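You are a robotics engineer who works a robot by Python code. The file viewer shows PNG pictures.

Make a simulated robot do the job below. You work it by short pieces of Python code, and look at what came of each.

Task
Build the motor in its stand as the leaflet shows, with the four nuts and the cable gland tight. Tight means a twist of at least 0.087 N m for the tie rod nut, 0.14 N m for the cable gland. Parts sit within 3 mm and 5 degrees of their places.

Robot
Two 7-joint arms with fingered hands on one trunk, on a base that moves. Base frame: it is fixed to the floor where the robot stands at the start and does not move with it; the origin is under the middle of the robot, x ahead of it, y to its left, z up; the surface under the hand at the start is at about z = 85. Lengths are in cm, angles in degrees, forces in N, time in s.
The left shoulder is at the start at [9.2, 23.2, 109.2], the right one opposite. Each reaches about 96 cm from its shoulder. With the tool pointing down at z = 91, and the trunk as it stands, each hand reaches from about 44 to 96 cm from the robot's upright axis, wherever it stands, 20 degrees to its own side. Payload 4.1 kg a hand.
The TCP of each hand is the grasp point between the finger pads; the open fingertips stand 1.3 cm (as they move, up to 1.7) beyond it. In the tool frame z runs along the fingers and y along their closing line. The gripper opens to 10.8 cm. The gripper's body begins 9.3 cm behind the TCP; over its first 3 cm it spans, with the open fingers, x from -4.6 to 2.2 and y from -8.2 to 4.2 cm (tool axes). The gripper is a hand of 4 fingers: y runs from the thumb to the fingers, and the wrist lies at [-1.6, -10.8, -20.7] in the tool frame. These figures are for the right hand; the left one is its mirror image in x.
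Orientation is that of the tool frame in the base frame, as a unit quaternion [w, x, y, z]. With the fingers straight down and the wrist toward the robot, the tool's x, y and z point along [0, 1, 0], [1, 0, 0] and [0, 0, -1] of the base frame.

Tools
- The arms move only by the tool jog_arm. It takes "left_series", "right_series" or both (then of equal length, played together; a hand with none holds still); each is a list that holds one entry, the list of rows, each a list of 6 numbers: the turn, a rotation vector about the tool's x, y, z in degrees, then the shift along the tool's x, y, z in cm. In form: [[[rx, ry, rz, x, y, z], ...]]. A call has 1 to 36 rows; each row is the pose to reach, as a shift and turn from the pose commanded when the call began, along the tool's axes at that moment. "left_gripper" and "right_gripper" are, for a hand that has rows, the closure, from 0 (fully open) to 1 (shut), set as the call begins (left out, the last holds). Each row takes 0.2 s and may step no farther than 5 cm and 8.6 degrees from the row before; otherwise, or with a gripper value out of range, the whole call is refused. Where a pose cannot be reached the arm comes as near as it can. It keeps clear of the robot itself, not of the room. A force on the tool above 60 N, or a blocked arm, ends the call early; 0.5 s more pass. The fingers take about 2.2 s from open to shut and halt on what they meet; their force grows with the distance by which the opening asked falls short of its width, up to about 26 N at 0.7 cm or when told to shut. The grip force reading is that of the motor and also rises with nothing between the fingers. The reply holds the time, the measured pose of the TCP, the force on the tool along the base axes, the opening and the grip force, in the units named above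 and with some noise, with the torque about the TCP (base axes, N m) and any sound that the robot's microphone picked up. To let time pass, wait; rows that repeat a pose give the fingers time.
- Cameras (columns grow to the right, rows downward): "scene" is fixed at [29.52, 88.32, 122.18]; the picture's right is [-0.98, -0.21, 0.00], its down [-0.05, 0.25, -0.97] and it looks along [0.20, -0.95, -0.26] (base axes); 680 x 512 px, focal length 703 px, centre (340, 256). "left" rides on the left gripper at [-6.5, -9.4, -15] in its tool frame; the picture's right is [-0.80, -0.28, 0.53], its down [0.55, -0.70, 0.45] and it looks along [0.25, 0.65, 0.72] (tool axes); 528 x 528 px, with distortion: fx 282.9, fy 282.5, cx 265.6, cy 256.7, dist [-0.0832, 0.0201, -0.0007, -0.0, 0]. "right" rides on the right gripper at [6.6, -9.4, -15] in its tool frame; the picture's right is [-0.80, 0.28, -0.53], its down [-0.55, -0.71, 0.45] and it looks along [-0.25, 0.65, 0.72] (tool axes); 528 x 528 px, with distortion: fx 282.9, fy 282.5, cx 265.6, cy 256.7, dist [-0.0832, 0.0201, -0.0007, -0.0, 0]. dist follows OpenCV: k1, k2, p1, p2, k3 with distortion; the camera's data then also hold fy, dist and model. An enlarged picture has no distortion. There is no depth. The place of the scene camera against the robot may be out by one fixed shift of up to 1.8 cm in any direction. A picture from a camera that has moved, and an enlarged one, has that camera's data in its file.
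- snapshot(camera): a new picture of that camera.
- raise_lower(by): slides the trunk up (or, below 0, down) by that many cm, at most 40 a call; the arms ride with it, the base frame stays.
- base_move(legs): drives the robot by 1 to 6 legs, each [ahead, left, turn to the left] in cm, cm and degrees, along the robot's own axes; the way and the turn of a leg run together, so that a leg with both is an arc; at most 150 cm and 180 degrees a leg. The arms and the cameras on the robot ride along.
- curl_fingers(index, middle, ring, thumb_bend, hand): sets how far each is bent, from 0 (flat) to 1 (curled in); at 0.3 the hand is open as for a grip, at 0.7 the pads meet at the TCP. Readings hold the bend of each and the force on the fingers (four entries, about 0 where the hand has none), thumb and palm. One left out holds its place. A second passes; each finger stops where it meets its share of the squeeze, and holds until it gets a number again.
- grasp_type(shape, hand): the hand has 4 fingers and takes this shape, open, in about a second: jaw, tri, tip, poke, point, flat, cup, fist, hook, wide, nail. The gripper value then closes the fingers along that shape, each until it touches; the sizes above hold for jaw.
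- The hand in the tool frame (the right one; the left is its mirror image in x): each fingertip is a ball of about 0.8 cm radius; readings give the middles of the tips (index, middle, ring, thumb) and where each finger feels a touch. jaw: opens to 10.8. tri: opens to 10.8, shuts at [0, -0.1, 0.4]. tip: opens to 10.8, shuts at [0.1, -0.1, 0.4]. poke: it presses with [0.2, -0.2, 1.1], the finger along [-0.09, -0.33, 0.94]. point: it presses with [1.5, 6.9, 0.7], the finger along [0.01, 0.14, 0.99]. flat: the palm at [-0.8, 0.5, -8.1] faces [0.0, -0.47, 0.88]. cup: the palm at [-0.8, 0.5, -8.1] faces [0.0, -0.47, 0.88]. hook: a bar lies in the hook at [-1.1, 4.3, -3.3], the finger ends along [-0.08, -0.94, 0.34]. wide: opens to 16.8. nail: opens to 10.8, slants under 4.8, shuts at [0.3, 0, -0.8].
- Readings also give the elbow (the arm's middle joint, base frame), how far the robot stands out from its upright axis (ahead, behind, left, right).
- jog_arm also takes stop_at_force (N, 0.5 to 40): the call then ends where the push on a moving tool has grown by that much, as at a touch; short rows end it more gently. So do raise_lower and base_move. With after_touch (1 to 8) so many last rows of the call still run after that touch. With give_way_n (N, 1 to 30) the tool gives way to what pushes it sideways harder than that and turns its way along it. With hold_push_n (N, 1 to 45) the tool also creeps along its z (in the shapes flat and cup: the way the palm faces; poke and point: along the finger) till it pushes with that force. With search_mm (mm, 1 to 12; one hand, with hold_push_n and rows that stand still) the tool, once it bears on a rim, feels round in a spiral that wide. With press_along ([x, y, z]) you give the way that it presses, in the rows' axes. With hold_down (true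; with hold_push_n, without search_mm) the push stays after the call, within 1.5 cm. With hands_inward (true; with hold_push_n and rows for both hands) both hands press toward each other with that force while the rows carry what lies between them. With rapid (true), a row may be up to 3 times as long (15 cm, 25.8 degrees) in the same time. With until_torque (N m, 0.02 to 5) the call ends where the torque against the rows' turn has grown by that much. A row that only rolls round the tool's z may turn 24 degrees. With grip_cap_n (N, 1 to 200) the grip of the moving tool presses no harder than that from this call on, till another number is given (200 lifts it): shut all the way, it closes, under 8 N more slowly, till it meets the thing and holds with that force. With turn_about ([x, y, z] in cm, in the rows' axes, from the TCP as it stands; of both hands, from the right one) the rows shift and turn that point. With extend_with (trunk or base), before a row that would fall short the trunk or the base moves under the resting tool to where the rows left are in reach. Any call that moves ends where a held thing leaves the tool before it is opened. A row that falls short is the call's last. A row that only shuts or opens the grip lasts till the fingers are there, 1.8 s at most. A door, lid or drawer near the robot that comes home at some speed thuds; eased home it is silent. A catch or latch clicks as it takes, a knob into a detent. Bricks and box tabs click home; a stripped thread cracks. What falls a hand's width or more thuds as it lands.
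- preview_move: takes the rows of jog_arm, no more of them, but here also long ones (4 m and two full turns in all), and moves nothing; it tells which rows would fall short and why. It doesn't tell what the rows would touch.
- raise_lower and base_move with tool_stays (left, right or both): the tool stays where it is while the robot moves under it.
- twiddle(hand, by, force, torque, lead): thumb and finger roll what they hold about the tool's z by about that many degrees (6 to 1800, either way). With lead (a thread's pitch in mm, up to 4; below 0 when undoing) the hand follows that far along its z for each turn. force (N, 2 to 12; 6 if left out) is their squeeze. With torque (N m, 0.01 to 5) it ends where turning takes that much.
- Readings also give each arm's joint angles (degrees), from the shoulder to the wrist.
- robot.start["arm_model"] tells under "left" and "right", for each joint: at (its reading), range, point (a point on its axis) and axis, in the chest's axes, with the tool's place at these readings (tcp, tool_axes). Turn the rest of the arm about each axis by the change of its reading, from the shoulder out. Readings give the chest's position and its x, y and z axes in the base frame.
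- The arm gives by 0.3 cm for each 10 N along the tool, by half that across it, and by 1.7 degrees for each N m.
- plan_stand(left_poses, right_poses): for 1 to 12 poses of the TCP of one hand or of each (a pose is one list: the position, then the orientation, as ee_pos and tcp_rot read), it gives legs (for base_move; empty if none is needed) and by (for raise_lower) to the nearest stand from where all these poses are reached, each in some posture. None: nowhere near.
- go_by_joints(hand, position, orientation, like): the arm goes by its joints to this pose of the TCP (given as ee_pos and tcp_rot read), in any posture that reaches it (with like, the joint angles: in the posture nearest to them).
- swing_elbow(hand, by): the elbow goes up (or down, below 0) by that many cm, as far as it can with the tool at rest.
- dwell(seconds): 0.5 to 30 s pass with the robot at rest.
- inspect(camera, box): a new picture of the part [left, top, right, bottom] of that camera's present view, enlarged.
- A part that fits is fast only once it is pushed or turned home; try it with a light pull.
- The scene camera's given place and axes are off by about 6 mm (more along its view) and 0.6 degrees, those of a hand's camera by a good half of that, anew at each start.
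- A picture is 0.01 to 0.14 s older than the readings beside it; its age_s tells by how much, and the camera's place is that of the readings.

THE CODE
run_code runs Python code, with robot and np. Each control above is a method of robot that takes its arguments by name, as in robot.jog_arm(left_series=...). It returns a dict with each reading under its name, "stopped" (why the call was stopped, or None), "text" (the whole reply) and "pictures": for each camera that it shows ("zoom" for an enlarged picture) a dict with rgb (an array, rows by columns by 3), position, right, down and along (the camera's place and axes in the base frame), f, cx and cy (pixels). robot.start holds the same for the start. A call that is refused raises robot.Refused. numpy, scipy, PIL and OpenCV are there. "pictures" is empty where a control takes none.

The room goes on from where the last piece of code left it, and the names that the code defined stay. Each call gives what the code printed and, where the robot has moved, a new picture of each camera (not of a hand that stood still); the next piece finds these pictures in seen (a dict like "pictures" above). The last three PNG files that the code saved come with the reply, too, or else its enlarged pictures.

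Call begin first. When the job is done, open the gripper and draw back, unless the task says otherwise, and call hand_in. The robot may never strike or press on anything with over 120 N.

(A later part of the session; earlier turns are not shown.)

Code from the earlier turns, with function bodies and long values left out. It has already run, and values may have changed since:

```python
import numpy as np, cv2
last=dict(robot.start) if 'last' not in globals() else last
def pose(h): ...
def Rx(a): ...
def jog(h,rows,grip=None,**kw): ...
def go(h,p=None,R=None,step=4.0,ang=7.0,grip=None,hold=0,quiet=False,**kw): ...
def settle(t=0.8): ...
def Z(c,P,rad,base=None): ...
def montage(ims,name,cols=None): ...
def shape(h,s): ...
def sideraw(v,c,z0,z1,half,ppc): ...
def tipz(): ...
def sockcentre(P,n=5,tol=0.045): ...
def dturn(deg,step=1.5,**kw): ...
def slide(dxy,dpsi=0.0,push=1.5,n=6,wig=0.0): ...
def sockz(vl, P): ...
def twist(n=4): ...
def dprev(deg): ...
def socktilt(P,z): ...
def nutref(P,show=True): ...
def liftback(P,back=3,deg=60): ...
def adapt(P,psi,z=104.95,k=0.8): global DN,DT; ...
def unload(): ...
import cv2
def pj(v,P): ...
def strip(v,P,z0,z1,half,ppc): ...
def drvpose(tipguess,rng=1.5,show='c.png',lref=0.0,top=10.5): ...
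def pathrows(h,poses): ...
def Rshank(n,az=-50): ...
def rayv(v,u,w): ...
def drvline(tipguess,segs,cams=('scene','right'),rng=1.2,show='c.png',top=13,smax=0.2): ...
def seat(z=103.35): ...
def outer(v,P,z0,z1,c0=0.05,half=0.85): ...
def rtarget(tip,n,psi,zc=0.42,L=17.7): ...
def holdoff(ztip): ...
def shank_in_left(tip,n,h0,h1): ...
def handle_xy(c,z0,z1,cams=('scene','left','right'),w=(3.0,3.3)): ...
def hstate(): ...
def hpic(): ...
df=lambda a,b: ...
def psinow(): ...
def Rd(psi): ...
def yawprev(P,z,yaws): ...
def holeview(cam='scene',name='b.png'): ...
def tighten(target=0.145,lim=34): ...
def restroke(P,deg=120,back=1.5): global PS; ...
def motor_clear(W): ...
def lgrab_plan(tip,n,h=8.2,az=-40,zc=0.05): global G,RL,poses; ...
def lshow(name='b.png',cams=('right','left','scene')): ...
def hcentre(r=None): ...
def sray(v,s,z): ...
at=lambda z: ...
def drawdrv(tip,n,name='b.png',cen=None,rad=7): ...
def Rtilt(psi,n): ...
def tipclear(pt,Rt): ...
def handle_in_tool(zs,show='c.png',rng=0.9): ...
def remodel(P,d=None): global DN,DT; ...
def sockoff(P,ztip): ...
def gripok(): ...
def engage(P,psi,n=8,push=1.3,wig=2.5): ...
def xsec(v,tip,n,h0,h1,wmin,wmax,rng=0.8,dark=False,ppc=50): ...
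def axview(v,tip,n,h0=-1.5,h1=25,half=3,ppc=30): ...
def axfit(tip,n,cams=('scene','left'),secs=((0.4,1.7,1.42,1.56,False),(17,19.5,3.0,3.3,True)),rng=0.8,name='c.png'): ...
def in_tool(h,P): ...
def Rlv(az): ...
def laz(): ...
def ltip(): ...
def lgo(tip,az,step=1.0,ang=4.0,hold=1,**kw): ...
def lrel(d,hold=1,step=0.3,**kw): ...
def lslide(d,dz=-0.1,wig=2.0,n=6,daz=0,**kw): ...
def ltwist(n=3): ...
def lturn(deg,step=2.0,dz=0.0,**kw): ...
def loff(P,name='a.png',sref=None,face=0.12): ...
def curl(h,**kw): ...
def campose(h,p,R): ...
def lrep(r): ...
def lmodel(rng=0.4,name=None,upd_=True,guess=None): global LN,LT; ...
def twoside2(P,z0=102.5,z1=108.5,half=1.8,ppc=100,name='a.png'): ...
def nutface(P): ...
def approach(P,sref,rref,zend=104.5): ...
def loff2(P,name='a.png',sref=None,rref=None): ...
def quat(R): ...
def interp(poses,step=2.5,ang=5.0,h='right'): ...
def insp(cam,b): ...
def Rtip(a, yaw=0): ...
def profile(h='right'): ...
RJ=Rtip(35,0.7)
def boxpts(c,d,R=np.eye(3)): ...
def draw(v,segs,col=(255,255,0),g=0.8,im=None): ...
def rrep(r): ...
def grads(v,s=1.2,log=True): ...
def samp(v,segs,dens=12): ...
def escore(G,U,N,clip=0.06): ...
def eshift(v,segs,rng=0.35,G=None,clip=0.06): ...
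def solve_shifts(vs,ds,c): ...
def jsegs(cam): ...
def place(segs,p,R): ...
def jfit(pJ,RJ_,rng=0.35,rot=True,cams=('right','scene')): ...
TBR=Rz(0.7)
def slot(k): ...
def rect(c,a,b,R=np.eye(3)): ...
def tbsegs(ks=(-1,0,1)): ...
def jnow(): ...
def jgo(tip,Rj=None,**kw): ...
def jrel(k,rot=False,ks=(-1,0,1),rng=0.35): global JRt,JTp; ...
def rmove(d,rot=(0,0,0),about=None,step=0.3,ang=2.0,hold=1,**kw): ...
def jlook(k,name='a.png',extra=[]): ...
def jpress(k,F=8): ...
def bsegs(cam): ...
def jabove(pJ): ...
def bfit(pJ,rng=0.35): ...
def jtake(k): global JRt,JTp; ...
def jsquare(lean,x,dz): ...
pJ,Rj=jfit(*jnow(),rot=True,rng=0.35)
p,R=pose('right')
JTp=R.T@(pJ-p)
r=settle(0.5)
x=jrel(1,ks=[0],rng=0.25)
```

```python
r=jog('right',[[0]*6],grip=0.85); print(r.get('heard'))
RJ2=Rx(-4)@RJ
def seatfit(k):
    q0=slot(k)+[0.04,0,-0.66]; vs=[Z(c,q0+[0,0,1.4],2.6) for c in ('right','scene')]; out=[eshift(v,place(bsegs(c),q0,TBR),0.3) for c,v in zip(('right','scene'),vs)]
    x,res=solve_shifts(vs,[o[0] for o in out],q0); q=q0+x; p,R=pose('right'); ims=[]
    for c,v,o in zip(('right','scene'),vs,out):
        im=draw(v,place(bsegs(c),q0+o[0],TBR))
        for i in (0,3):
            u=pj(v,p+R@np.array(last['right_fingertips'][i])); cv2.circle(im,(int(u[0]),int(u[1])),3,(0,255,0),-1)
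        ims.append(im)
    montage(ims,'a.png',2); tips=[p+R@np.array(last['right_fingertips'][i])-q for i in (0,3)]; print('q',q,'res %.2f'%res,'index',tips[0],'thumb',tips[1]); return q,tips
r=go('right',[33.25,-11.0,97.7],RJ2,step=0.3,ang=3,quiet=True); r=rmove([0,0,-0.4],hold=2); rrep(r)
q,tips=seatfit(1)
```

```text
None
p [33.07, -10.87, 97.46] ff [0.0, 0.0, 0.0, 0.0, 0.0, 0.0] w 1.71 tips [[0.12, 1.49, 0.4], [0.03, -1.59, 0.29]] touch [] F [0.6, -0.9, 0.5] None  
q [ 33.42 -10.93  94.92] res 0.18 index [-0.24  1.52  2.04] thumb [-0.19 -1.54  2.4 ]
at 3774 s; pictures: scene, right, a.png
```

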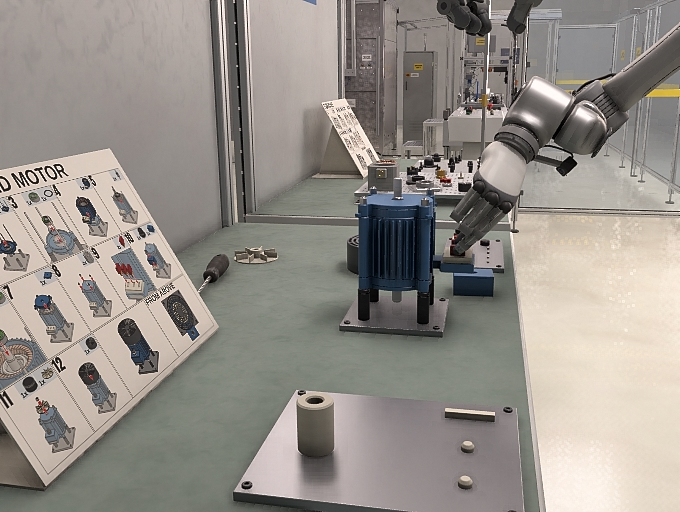

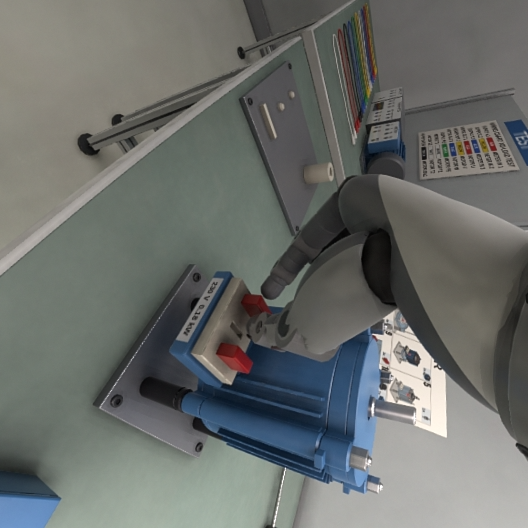

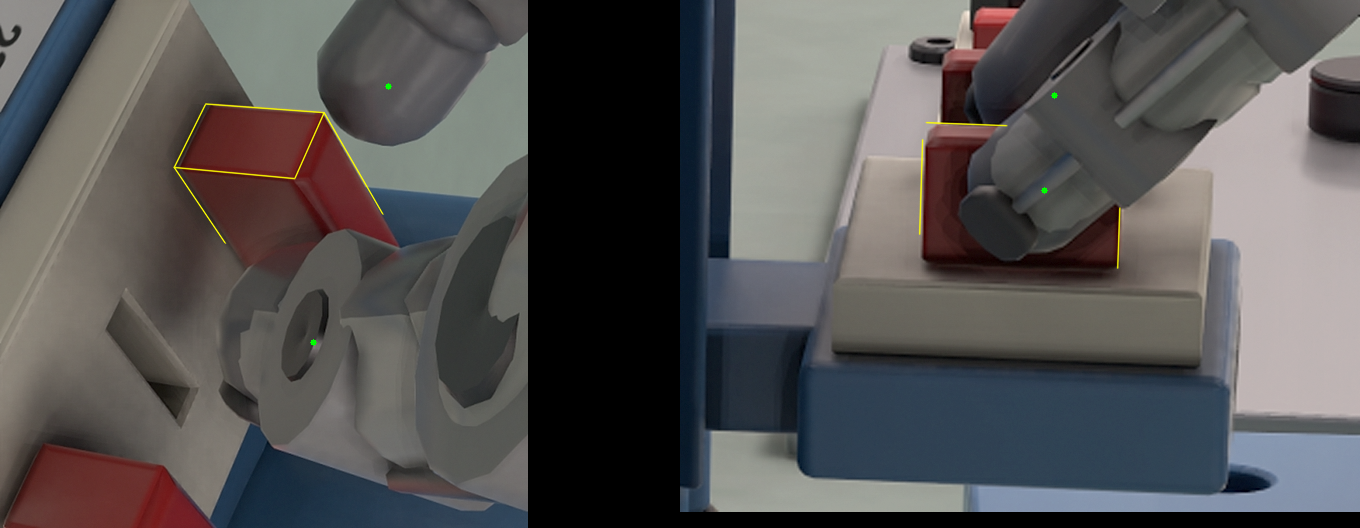

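```python
r=rmove([0.12,-0.03,-0.25],step=0.1,hold=2); rrep(r); q,tips=seatfit(1)
if 1.9<tips[1][2]<2.17:
    r=jog('right',[[0]*6],grip=1.0,grip_cap_n=6); r=settle(0.5); rrep(r)
    p,R=pose('right'); JTp=R.T@(slot(1)+[0.04,0,-0.66]-p); JRt=R.T@TBR
    r=rmove([0,0,1.6],step=0.15,hold=1,stop_at_force=4); rrep(r)
    x=jrel(1,rot=True,ks=[0,1],rng=0.35); print(JTp)
```

```text
p [33.2, -10.89, 97.22] ff [0.0, 0.0, 0.0, 0.1, 0.1, 0.0] w 1.71 tips [[0.12, 1.49, 0.4], [0.03, -1.59, 0.29]] touch [] F [-0.9, 1.1, -0.1] None  
q [ 33.42 -10.74  94.96] res 0.16 index [-0.11  1.31  1.76] thumb [-0.06 -1.75  2.12]
p [33.2, -10.9, 97.19] ff [5.5, 0.0, 0.0, 0.1, 5.8, 0.1] w 0.46 tips [[0.07, 0.8, 0.42], [0.13, -1.2, 0.29]] touch [[0.24, 0.34, 0.49], [-0.02, -0.42, 0.3]] F [-0.4, -0.7, 1.3] None  
p [33.19, -10.87, 97.24] ff [5.0, 0.0, 0.1, 0.0, 5.8, 0.0] w 0.39 tips [[0.07, 0.8, 0.42], [0.06, -1.19, 0.34]] touch [[0.25, 0.38, 0.52], [0.0, -0.5, 0.28]] F [-0.4, -0.7, -1.4] stopped in row 4 (right hand): the force on the tool changed by as much as was asked; the commanded pose now lies on the row's line, as far along as the tool got  
jumper [ 33.51 -10.71  94.84] res 0.01 rot [-2.01 -1.99  0.7 ] [0.194, 0.196]
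  blade - slot [ 0.15  0.07 -0.79] res 0.14 block shifts [array([-0.15,  0.12, -0.03]), array([0.04, 0.  , 0.02])]
[1.1  0.32 2.14]
at 3779 s; pictures: scene, right, a.png
```

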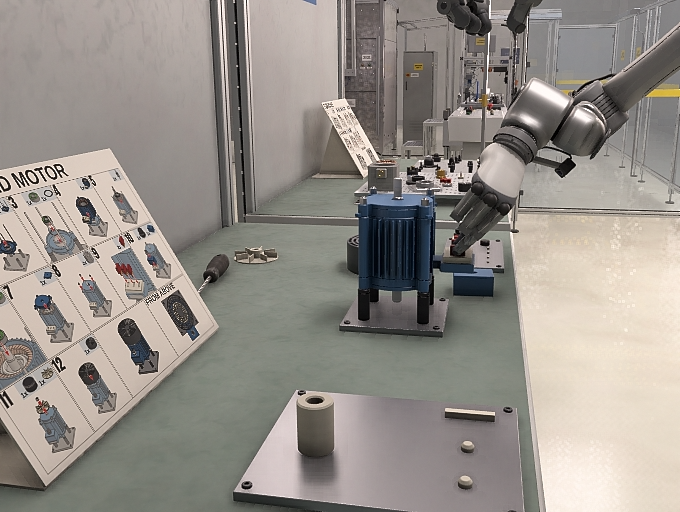

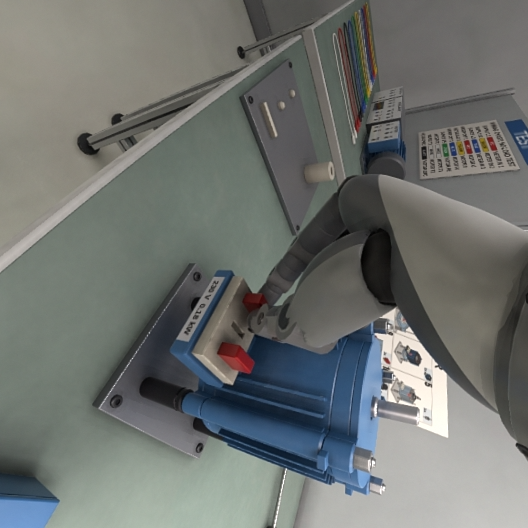

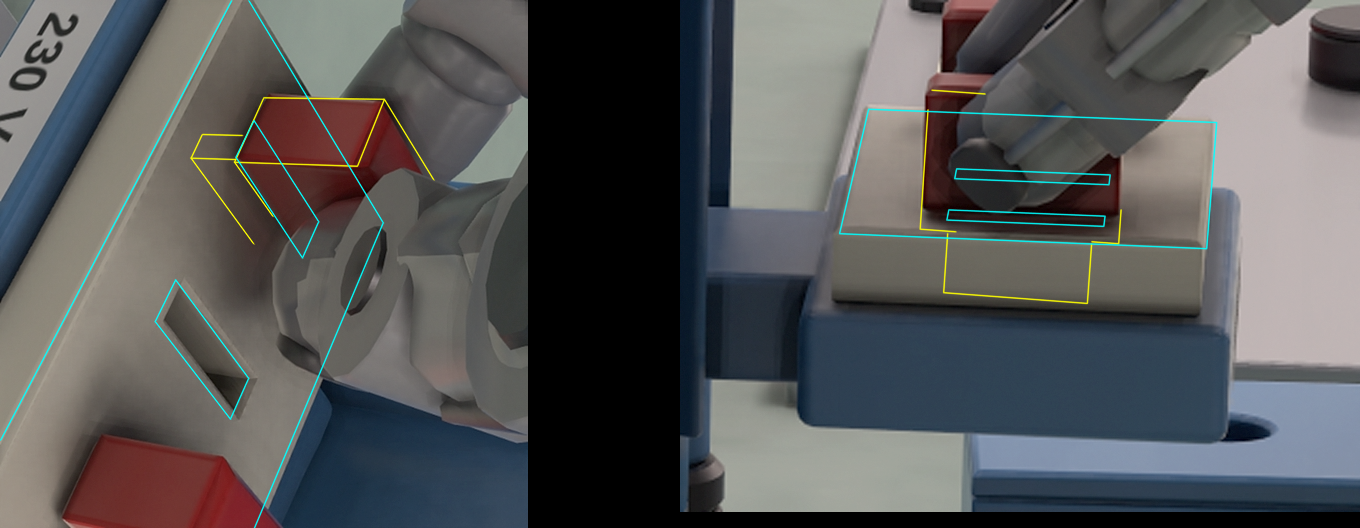

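```python
r=jog('right',[[0]*6],grip=0.85); r=rmove([-0.3,0,1.6],step=0.4,hold=0)
r=jog('right',[[0]*6],grip=1.0,grip_cap_n=6)
r=jpress(1)
r=rmove([-1,0,3],step=0.8,hold=1)
jlook(0,extra=boxpts(slot(1)+[0.04,0,0.82],[2.2,0.8,1.4],TBR)+boxpts(slot(-1)+[0.04,0,0.82],[2.2,0.8,1.4],TBR))
shape('right','nail'); RN=Rtip(22,0.7)
r=go('right',[31,-22,103],RN,step=3,quiet=True,grip=0.86); r=settle(1.0); rrep(r)
```

```text
p [33.06, -11.06, 98.31] ff [0.0, 0.1, 0.0, 0.0, 0.0, 0.1] w 0.0 tips [[0.45, 0.34, 0.52], [0.11, -0.68, 0.37]] touch [] F [-0.9, 0.7, 2.4] stopped in row 12 (right hand): the force on the tool changed by as much as was asked; the commanded pose now lies on the row's line, as far along as the tool got  

ball z [ 33.3  -11.14  97.97]
p [31.21, -21.84, 103.23] ff [0.0, 0.1, 0.0, 0.1, 0.1, 0.0] w 1.49 tips [[0.24, 1.39, -0.8], [0.08, -1.54, -0.9]] touch [] F [-1.1, -0.2, -0.7] None
at 3793 s; pictures: scene, right, a.png
```

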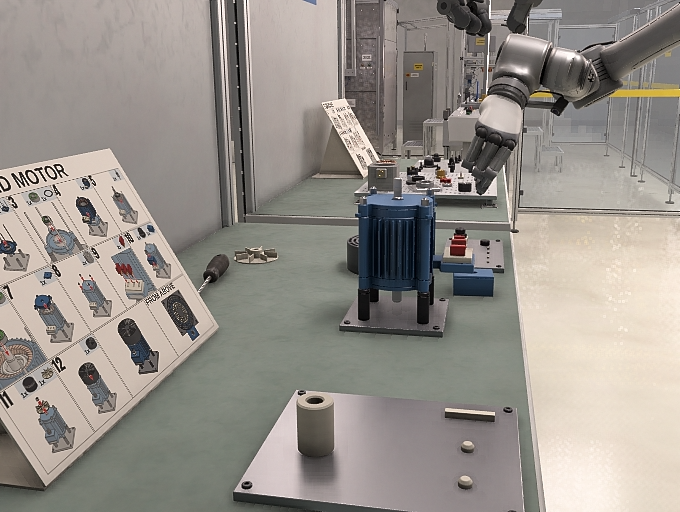

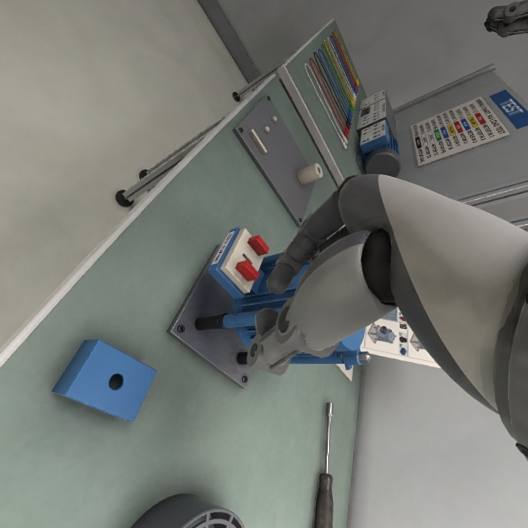

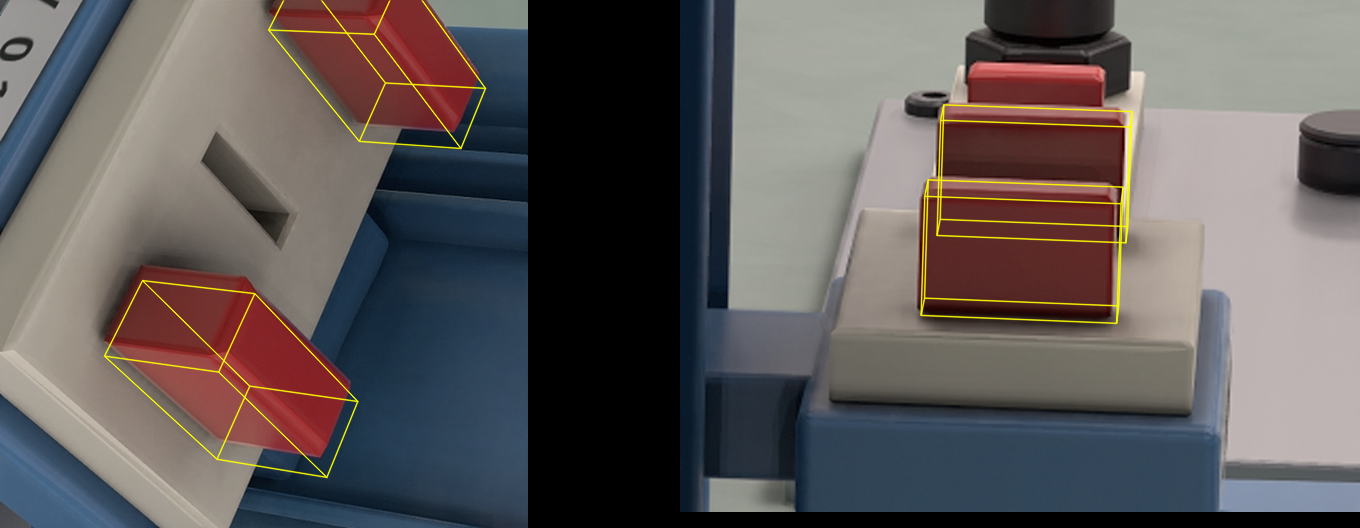

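```python
RJold=RJ; RJ=RN; JT0=np.array([0.15,0.0,0.08])+RN.T@np.array([0,0,-1.9])
J3=np.array([35.2,-55.3,86.12])
r=go('right',J3+[-2,0,9]-RJ@JT0,RJ,step=3.5,quiet=True,grip=0.85)
r=go('right',J3+[0,0,1.6]-RJ@JT0,RJ,step=1.5,quiet=True,hold=2)
q,e=bfit(J3); r=rmove(e+[0,0,0.7],step=0.3,hold=2,stop_at_force=3); q,e=bfit(J3); rrep(r)
montage([draw(Z(c,J3+[0,0,2],2.6),[]) for c in ('right','scene')],'b.png',2)
```

```text
jumper [ 35.12 -55.42  86.06] move [ 0.11  0.12 -1.69]
jumper [ 35.22 -55.39  86.14] move [ 0.09  0.   -0.66]
p [35.25, -55.38, 88.83] ff [0.1, 0.1, 0.0, 0.1, 0.0, 0.0] w 1.76 tips [[0.16, 1.54, -0.81], [0.13, -1.67, -0.86]] touch [] F [0.6, -0.9, -0.4] None
at 3798 s; pictures: scene, right, a.png, b.png
```

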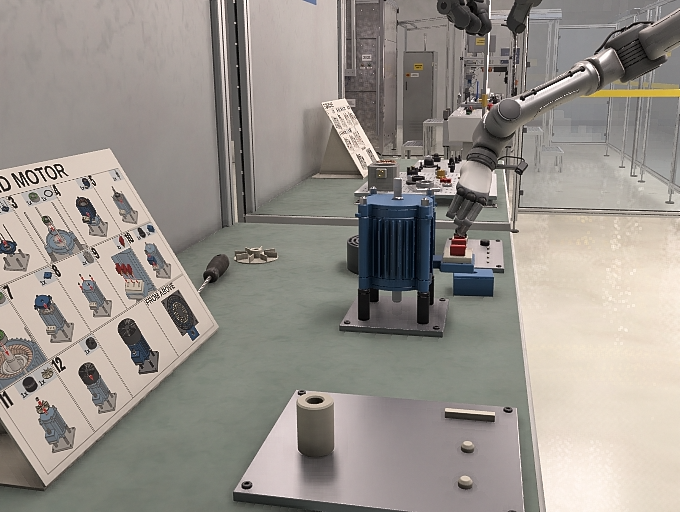

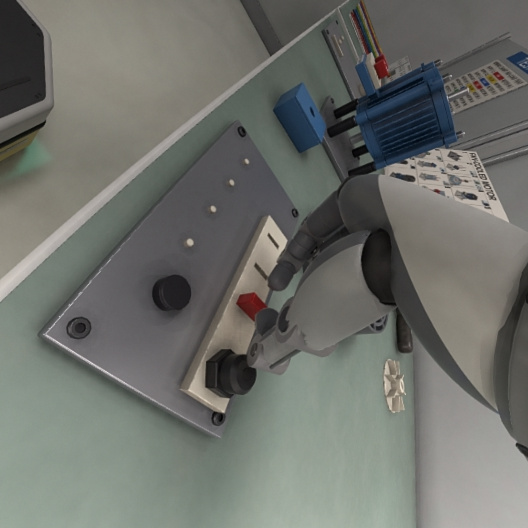

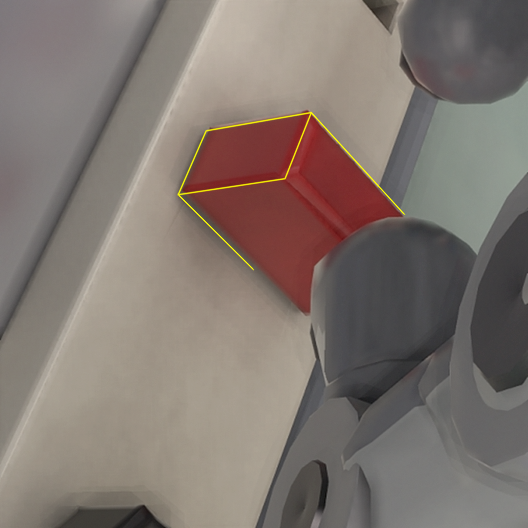

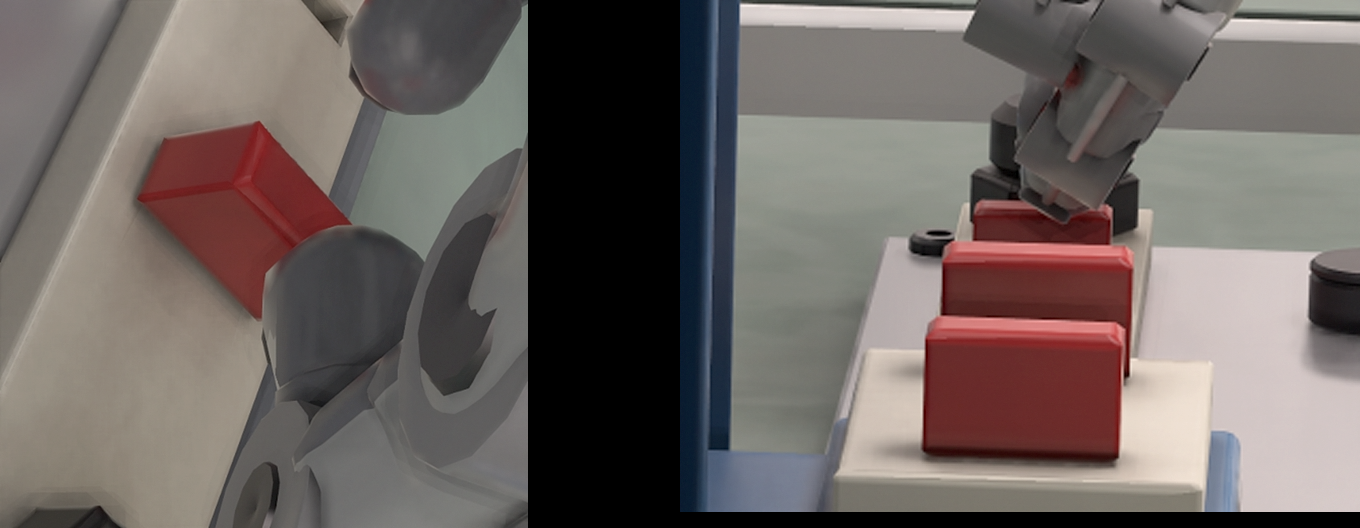

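```python
r=jog('right',[[0]*6],grip=0.88)
r=rmove(e,step=0.12,hold=2,stop_at_force=2); q,e=bfit(J3); rrep(r)
montage([draw(Z(c,J3+[0,-1.5,2],4),[]) for c in ('right','scene')],'b.png',2)
```

```text
jumper [ 35.16 -55.28  86.09] move [-0.1   0.02 -0.27]
p [35.37, -55.3, 88.39] ff [0.0, 0.1, 0.0, 0.1, 0.0, 0.0] w 1.26 tips [[0.23, 1.48, -0.72], [0.09, -1.58, -0.88]] touch [] F [0.0, -0.5, -1.0] None
at 3801 s; pictures: scene, right, a.png, b.png
```

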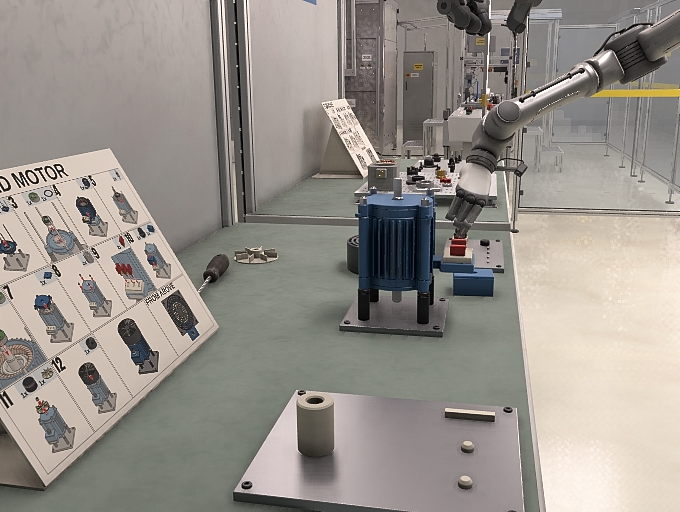

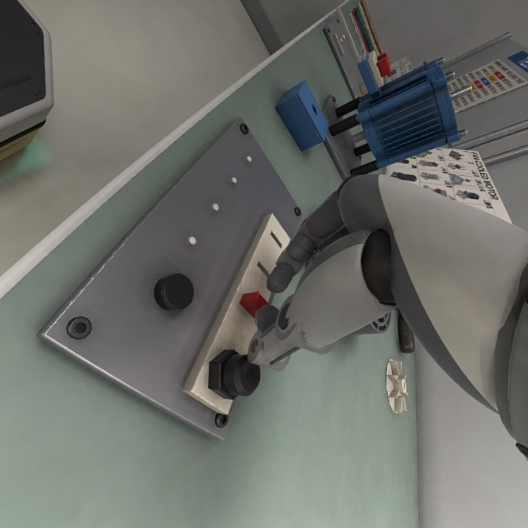

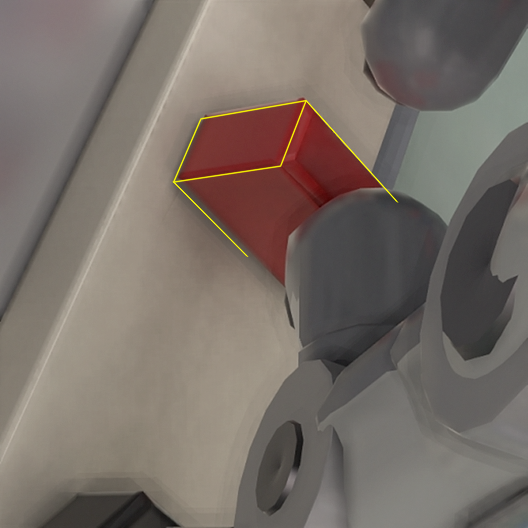

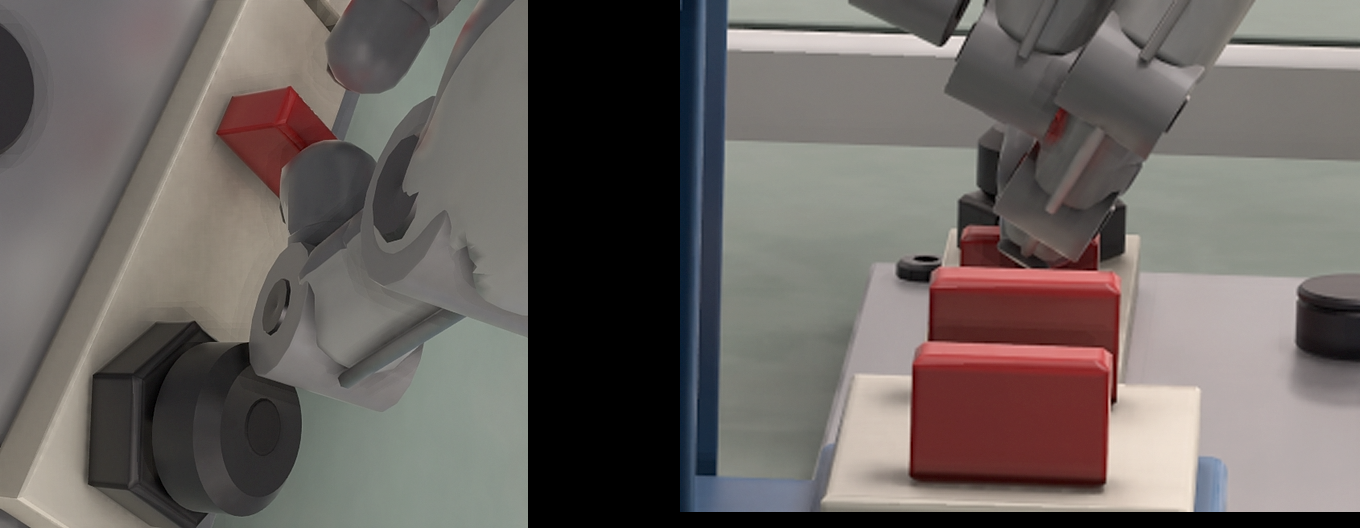

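```python
r=rmove([-0.05,0.0,-0.24],step=0.08,hold=2,stop_at_force=2); q,e=bfit(J3); rrep(r)
if abs(e[2])<0.13:
    r=jog('right',[[0]*6],grip=1.0,grip_cap_n=5); r=settle(0.5); rrep(r)
    ims=[draw(Z('right',J3+[0,0,1.6],2.2),[])]
    r=rmove([0,0,0.4],step=0.1,hold=2,stop_at_force=5); rrep(r)
    montage(ims+[draw(Z(c,J3+[0,0,2],2.2),[]) for c in ('right','scene')],'b.png',3)
```

```text
jumper [ 35.14 -55.43  86.07] move [-0.16  0.04 -0.21]
p [35.42, -55.46, 88.31] ff [0.1, 0.1, 0.1, 0.0, 0.9, 0.0] w 1.32 tips [[0.23, 1.48, -0.72], [0.09, -1.58, -0.88]] touch [[-0.06, -4.23, -0.99]] F [-0.7, 0.2, 0.3] stopped in row 5 (right hand): the force on the tool changed by as much as was asked; the commanded pose now lies on the row's line, as far along as the tool got
at 3803 s; pictures: scene, a.png
```

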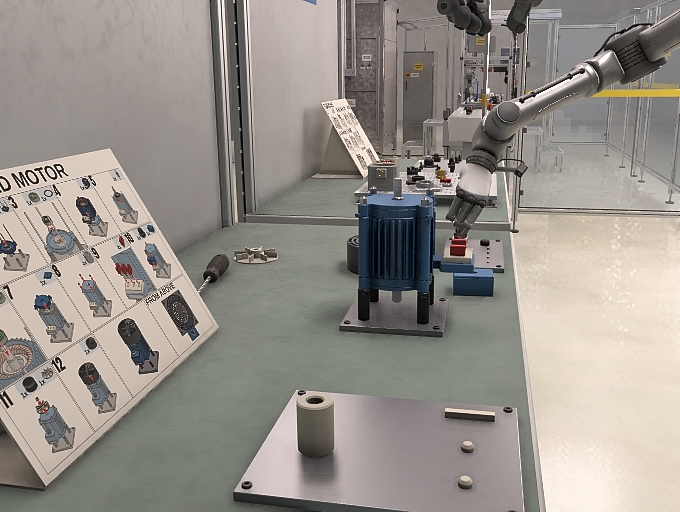

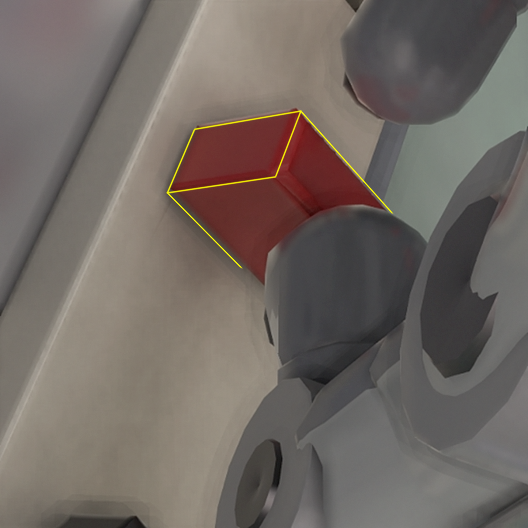

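```python
r=rmove([0,0,0.06],hold=0); r=jog('right',[[0]*6],grip=0.94,grip_cap_n=5); r=settle(0.6); rrep(r)
r=rmove([-0.1,0.02,-0.27],step=0.08,hold=2,stop_at_force=2); q,e=bfit(J3); rrep(r)
montage([draw(Z(c,J3+[0,0,2],2.2),[]) for c in ('right','scene')],'b.png',2)
```

```text
p [35.2, -55.39, 88.28] ff [0.0, 0.0, 0.0, 0.0, 0.0, 0.0] w 0.59 tips [[0.32, 1.11, -0.72], [0.17, -1.08, -0.91]] touch [] F [-0.1, 0.5, 0.7] None  
jumper [ 35.19 -55.32  86.11] move [ 0.13 -0.01  0.04]
p [35.17, -55.3, 88.1] ff [0.1, 0.0, 0.0, 0.0, 0.8, 0.0] w 0.62 tips [[0.32, 1.11, -0.72], [0.23, -1.2, -0.97]] touch [[0.23, -0.6, -0.44]] F [0.1, -0.7, 1.5] None
at 3806 s; pictures: scene, right, a.png, b.png
```

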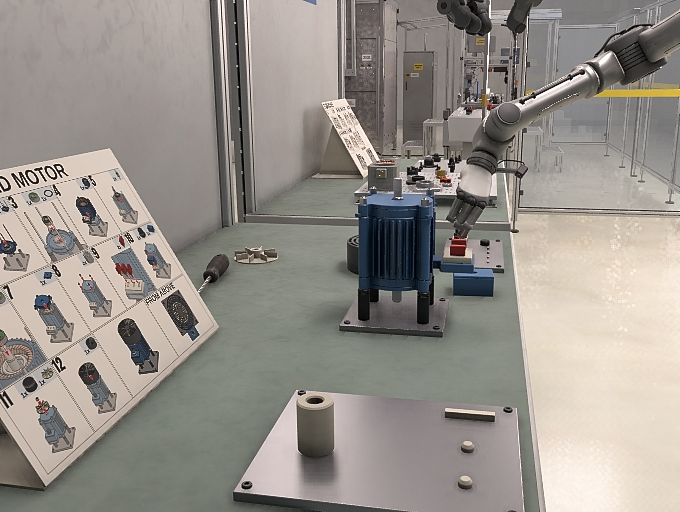

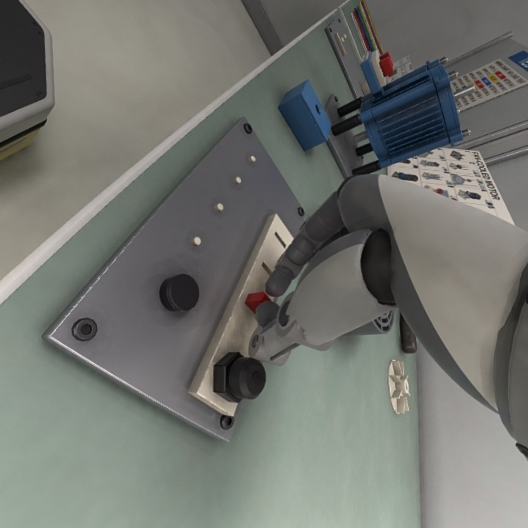

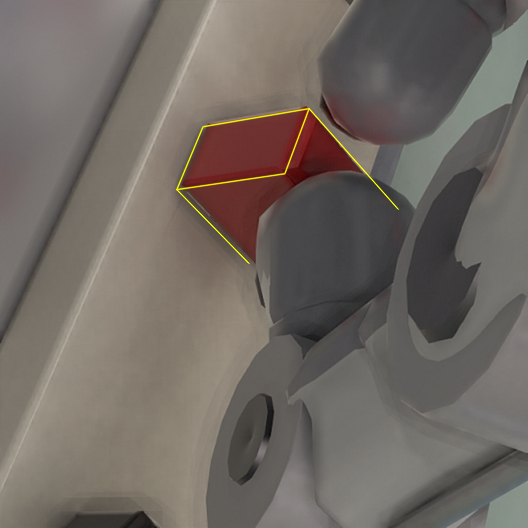

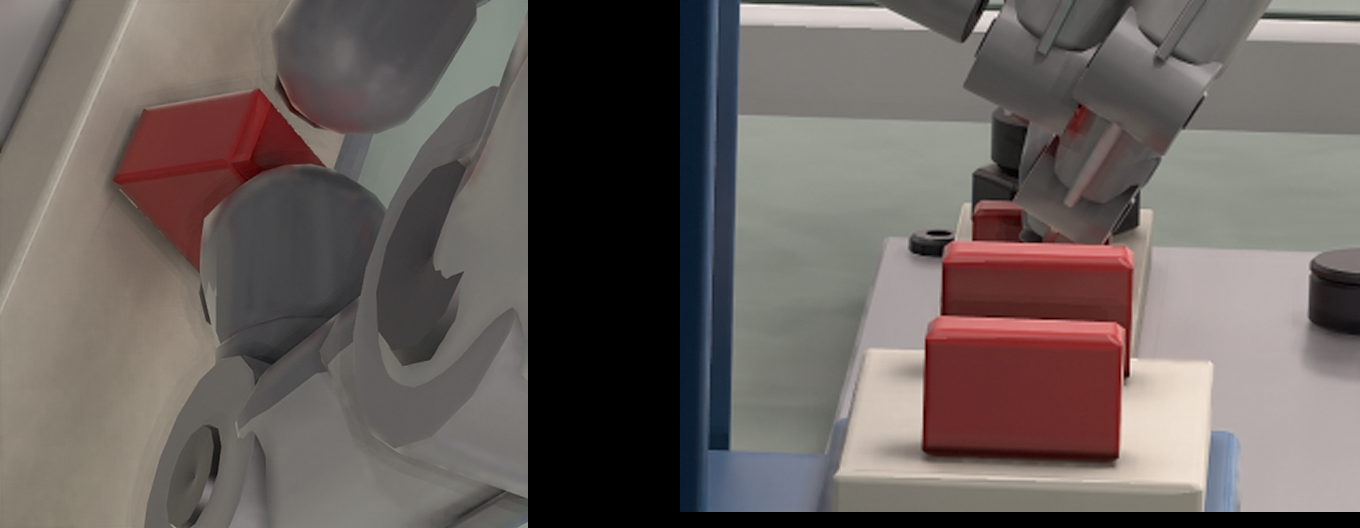

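```python
r=rmove([0.05,-0.08,0.17],step=0.08,hold=2); q,e=bfit(J3); rrep(r)
r=jog('right',[[0]*6],grip=1.0,grip_cap_n=5); r=settle(0.8); rrep(r); r=settle(0.5); rrep(r)
ims=[draw(Z('right',J3+[0,0,1.6],2.2),[])]
r=rmove([0,0,0.45],step=0.1,hold=2,stop_at_force=5); rrep(r)
montage(ims+[draw(Z(c,J3+[0,0,2],2.2),[]) for c in ('right','scene')],'b.png',3)
```

```text
jumper [ 35.19 -55.36  86.11] move [-0.12  0.07 -0.02]
p [35.42, -55.43, 88.16] ff [0.0, 0.0, 0.0, 0.0, 0.1, 0.1] w 0.61 tips [[0.32, 1.11, -0.72], [0.23, -1.2, -0.97]] touch [] F [-0.5, 0.6, 0.5] None  
p [35.41, -55.51, 88.23] ff [4.9, 0.0, 0.1, 0.0, 5.7, 0.1] w 0.01 tips [[0.3, 0.85, -0.75], [0.2, -0.8, -0.85]] touch [[0.03, 0.56, -0.14], [-0.08, -0.3, -0.03]] F [0.0, -0.9, 1.2] None  
p [35.4, -55.51, 88.23] ff [4.9, 0.0, 0.0, 0.0, 5.6, 0.0] w 0.01 tips [[0.3, 0.85, -0.75], [0.2, -0.8, -0.85]] touch [[0.06, 0.59, -0.05], [-0.11, -0.28, -0.04]] F [0.4, -0.4, 2.5] None  
p [35.23, -55.36, 88.76] ff [4.3, 0.0, 0.0, 0.0, 4.1, 0.0] w 0.01 tips [[0.3, 0.85, -0.75], [0.2, -0.8, -0.85]] touch [[0.09, 0.53, -0.01], [-0.04, -0.32, 0.03]] F [-0.2, 0.1, 0.0] None
at 3811 s; pictures: scene, right, a.png, b.png
```

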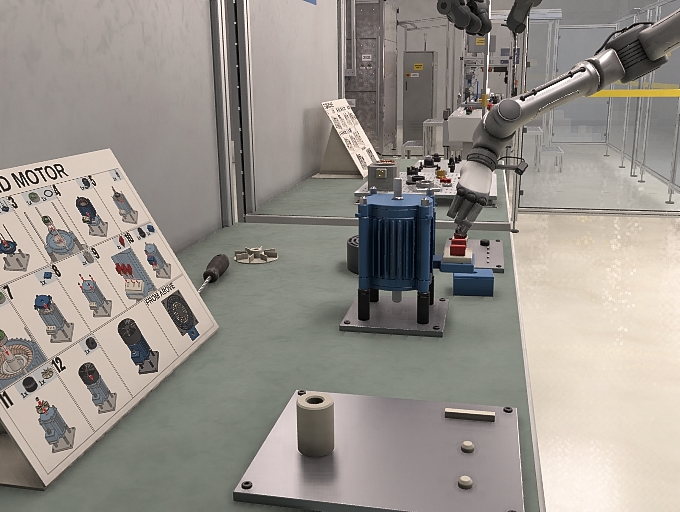

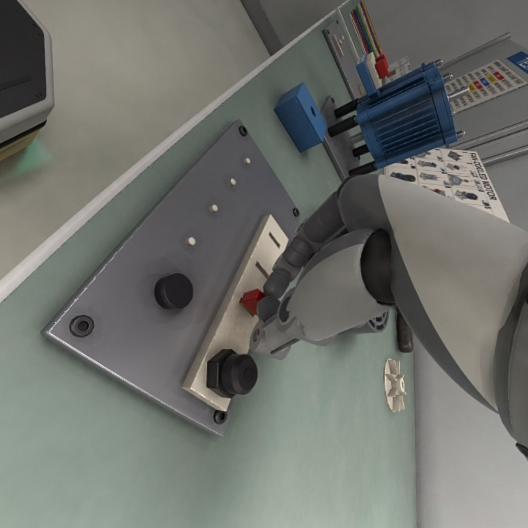

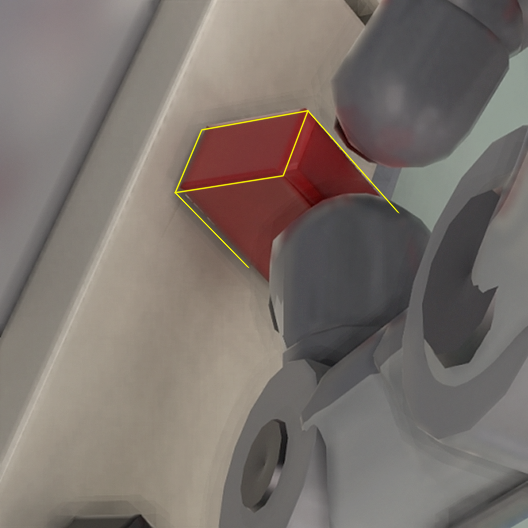

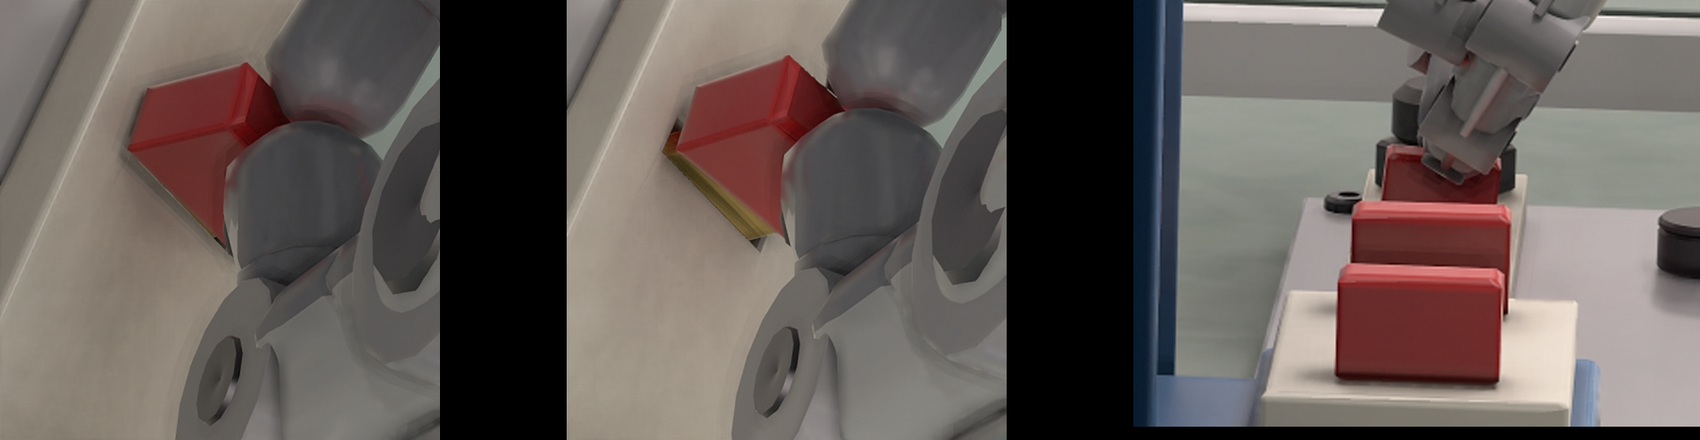

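```python
b0=insp('right',[230,280,290,340])['rgb']
r=settle(6); rrep(r)
b1=insp('right',[230,280,290,340])['rgb']
r=rmove([0,0,0.5],step=0.1,hold=2,stop_at_force=5); r=settle(3); rrep(r)
b2=insp('right',[230,280,290,340])['rgb']
montage([b0,b1,b2],'b.png',3)
```

```text
p [35.23, -55.36, 88.74] ff [4.4, 0.0, 0.0, 0.0, 4.1, 0.0] w 0.01 tips [[0.3, 0.85, -0.75], [0.2, -0.8, -0.85]] touch [[0.09, 0.43, 0.05], [0.0, -0.36, 0.03]] F [-0.4, -0.1, 0.8] None  
p [35.53, -55.48, 89.12] ff [0.1, 0.0, 0.1, 0.0, 0.1, 0.0] w 0.01 tips [[0.29, 0.63, -0.79], [0.29, -0.64, -0.86]] touch [] F [0.2, 0.2, 0.8] None
at 3822 s; pictures: scene, right, b.png
```

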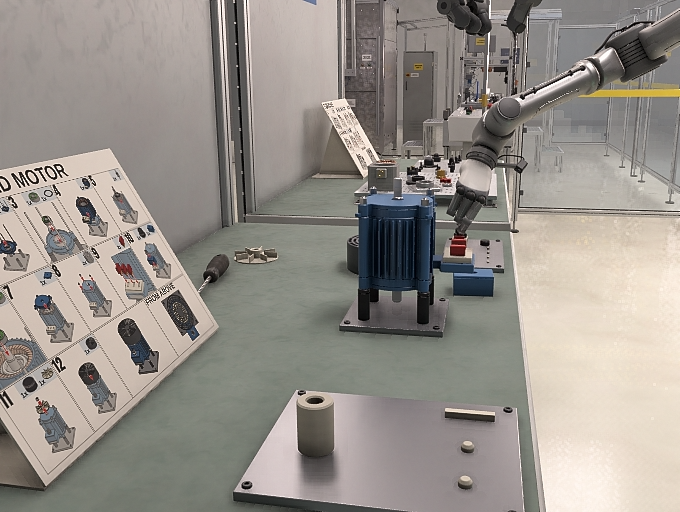

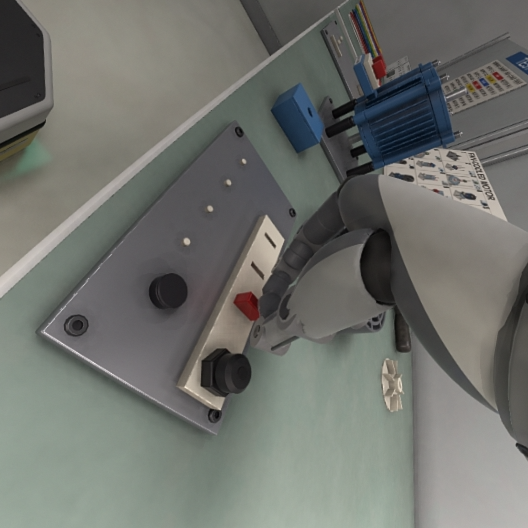

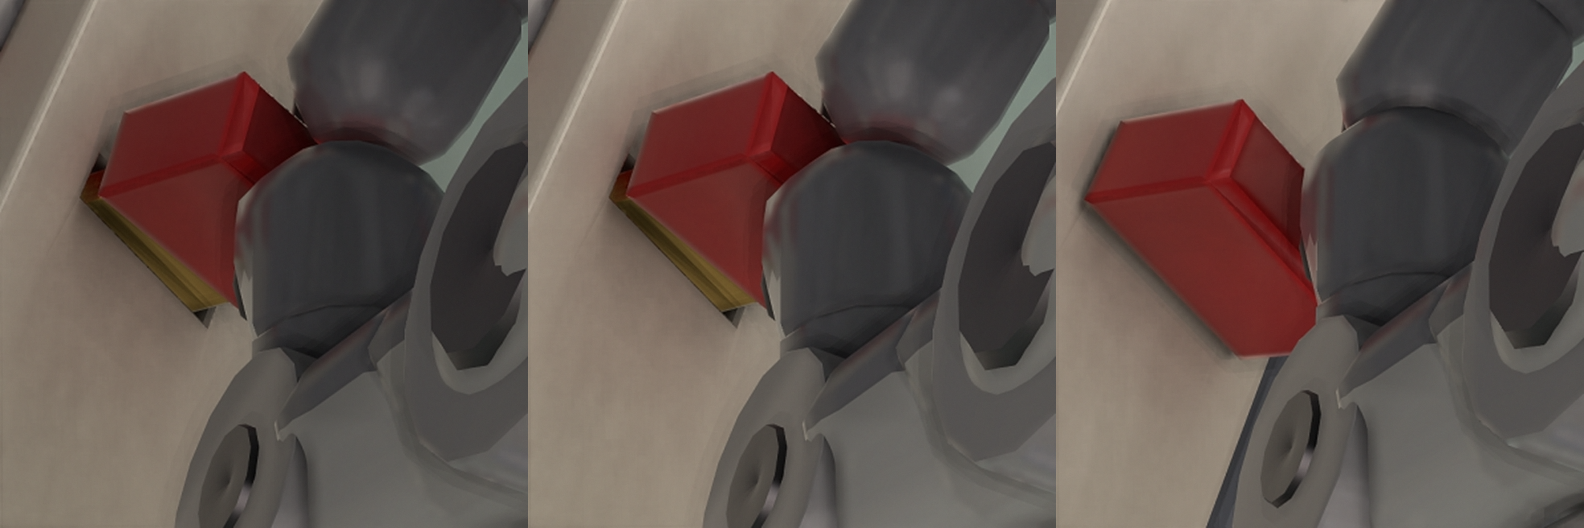

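```python
RN=Rtip(14,0.7); RJ=RN; JT0=np.array([0.12,0.22,0.1])+RN.T@np.array([0,0,-1.9])
r=rmove([0,0,0.6],hold=0); r=jog('right',[[0]*6],grip=0.925,grip_cap_n=5)
r=go('right',J3+[0,0,1.2]-RJ@JT0,RJ,step=0.5,ang=3,quiet=True,hold=2)
q,e=bfit(J3); r=rmove(e+[0,0,0.55],step=0.2,hold=2,stop_at_force=2); q,e=bfit(J3); rrep(r)
r=rmove(e*[0.8,0.8,1],step=0.1,hold=2,stop_at_force=2); q,e=bfit(J3); rrep(r)
```

```text
jumper [ 35.12 -55.47  86.07] move [ 0.05 -0.35 -1.25]
jumper [ 35.2  -55.37  86.12] move [-0.07  0.17 -0.45]
p [35.37, -55.77, 88.6] ff [0.0, 0.1, 0.1, 0.0, 0.1, 0.1] w 0.96 tips [[0.3, 1.16, -0.77], [0.1, -1.34, -0.91]] touch [] F [-0.3, -0.1, -0.4] None  
jumper [ 35.14 -55.43  86.08] move [ 0.04 -0.12 -0.13]
p [35.2, -55.53, 88.24] ff [0.0, 0.0, 0.0, 0.0, 1.2, 0.0] w 0.71 tips [[0.3, 1.16, -0.77], [0.1, -1.18, -0.86]] touch [[0.1, -3.98, -0.86]] F [-0.3, 0.3, 0.5] None
at 3828 s; pictures: scene, right, a.png
```

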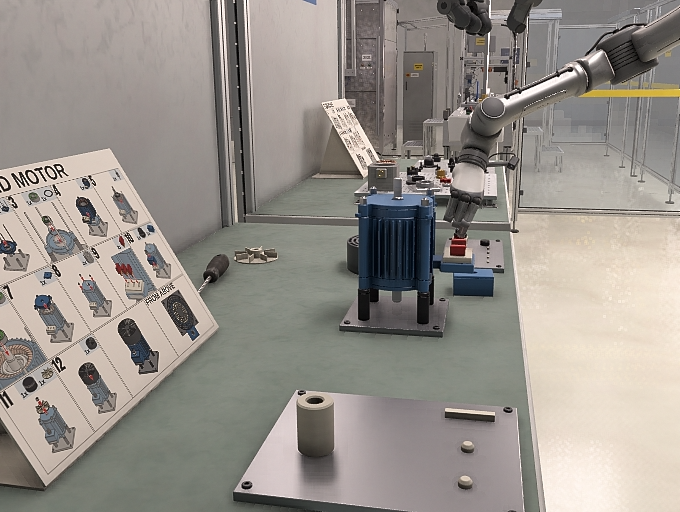

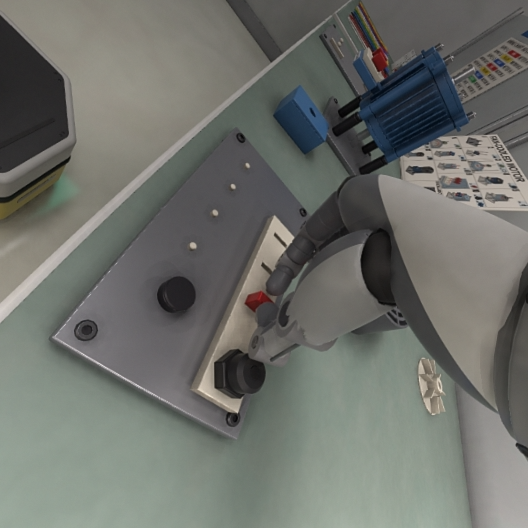

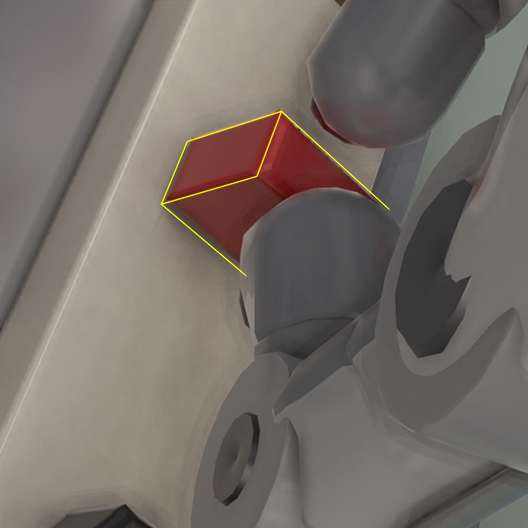

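```python
r=rmove([0,0.1,3.0],step=0.6,hold=0); shape('right','tip')
RJ=RJold; JT0=np.array([1.03,0.0,1.81])
r=go('right',J3+[0,0,2.2]-RJ@JT0,RJ,step=1,ang=4,quiet=True,hold=2,grip=0.84)
q,e=bfit(J3); r=rmove(e+[0,0,0.7],step=0.3,hold=2,stop_at_force=2.5); q,e=bfit(J3)
r=rmove(e*[0.8,0.8,1],step=0.15,hold=2,stop_at_force=2.5); q,e=bfit(J3); rrep(r)
if np.linalg.norm(e)>0.2: r=rmove(e*0.7,step=0.15,hold=2,stop_at_force=2.5); q,e=bfit(J3); rrep(r)
```

```text
jumper [ 35.13 -55.43  86.04] move [ 0.07 -0.28 -2.12]
jumper [ 35.21 -55.52  86.13] move [-0.23  0.12 -0.72]
jumper [ 35.21 -55.45  86.14] move [ 0.23 -0.03 -0.08]
p [34.79, -55.42, 88.29] ff [0.1, 0.0, 0.0, 0.0, 0.0, 0.1] w 1.6 tips [[0.01, 1.56, 0.49], [-0.05, -1.77, 0.3]] touch [] F [-0.5, 0.8, -0.4] None  
jumper [ 35.18 -55.45  86.09] move [-0.04 -0.06 -0.12]
p [35.02, -55.39, 88.28] ff [0.0, 0.1, 0.0, 0.0, 0.0, 0.1] w 1.6 tips [[0.01, 1.56, 0.49], [-0.05, -1.77, 0.3]] touch [] F [0.6, -0.1, 0.5] None
at 3836 s; pictures: scene, right, a.png
```

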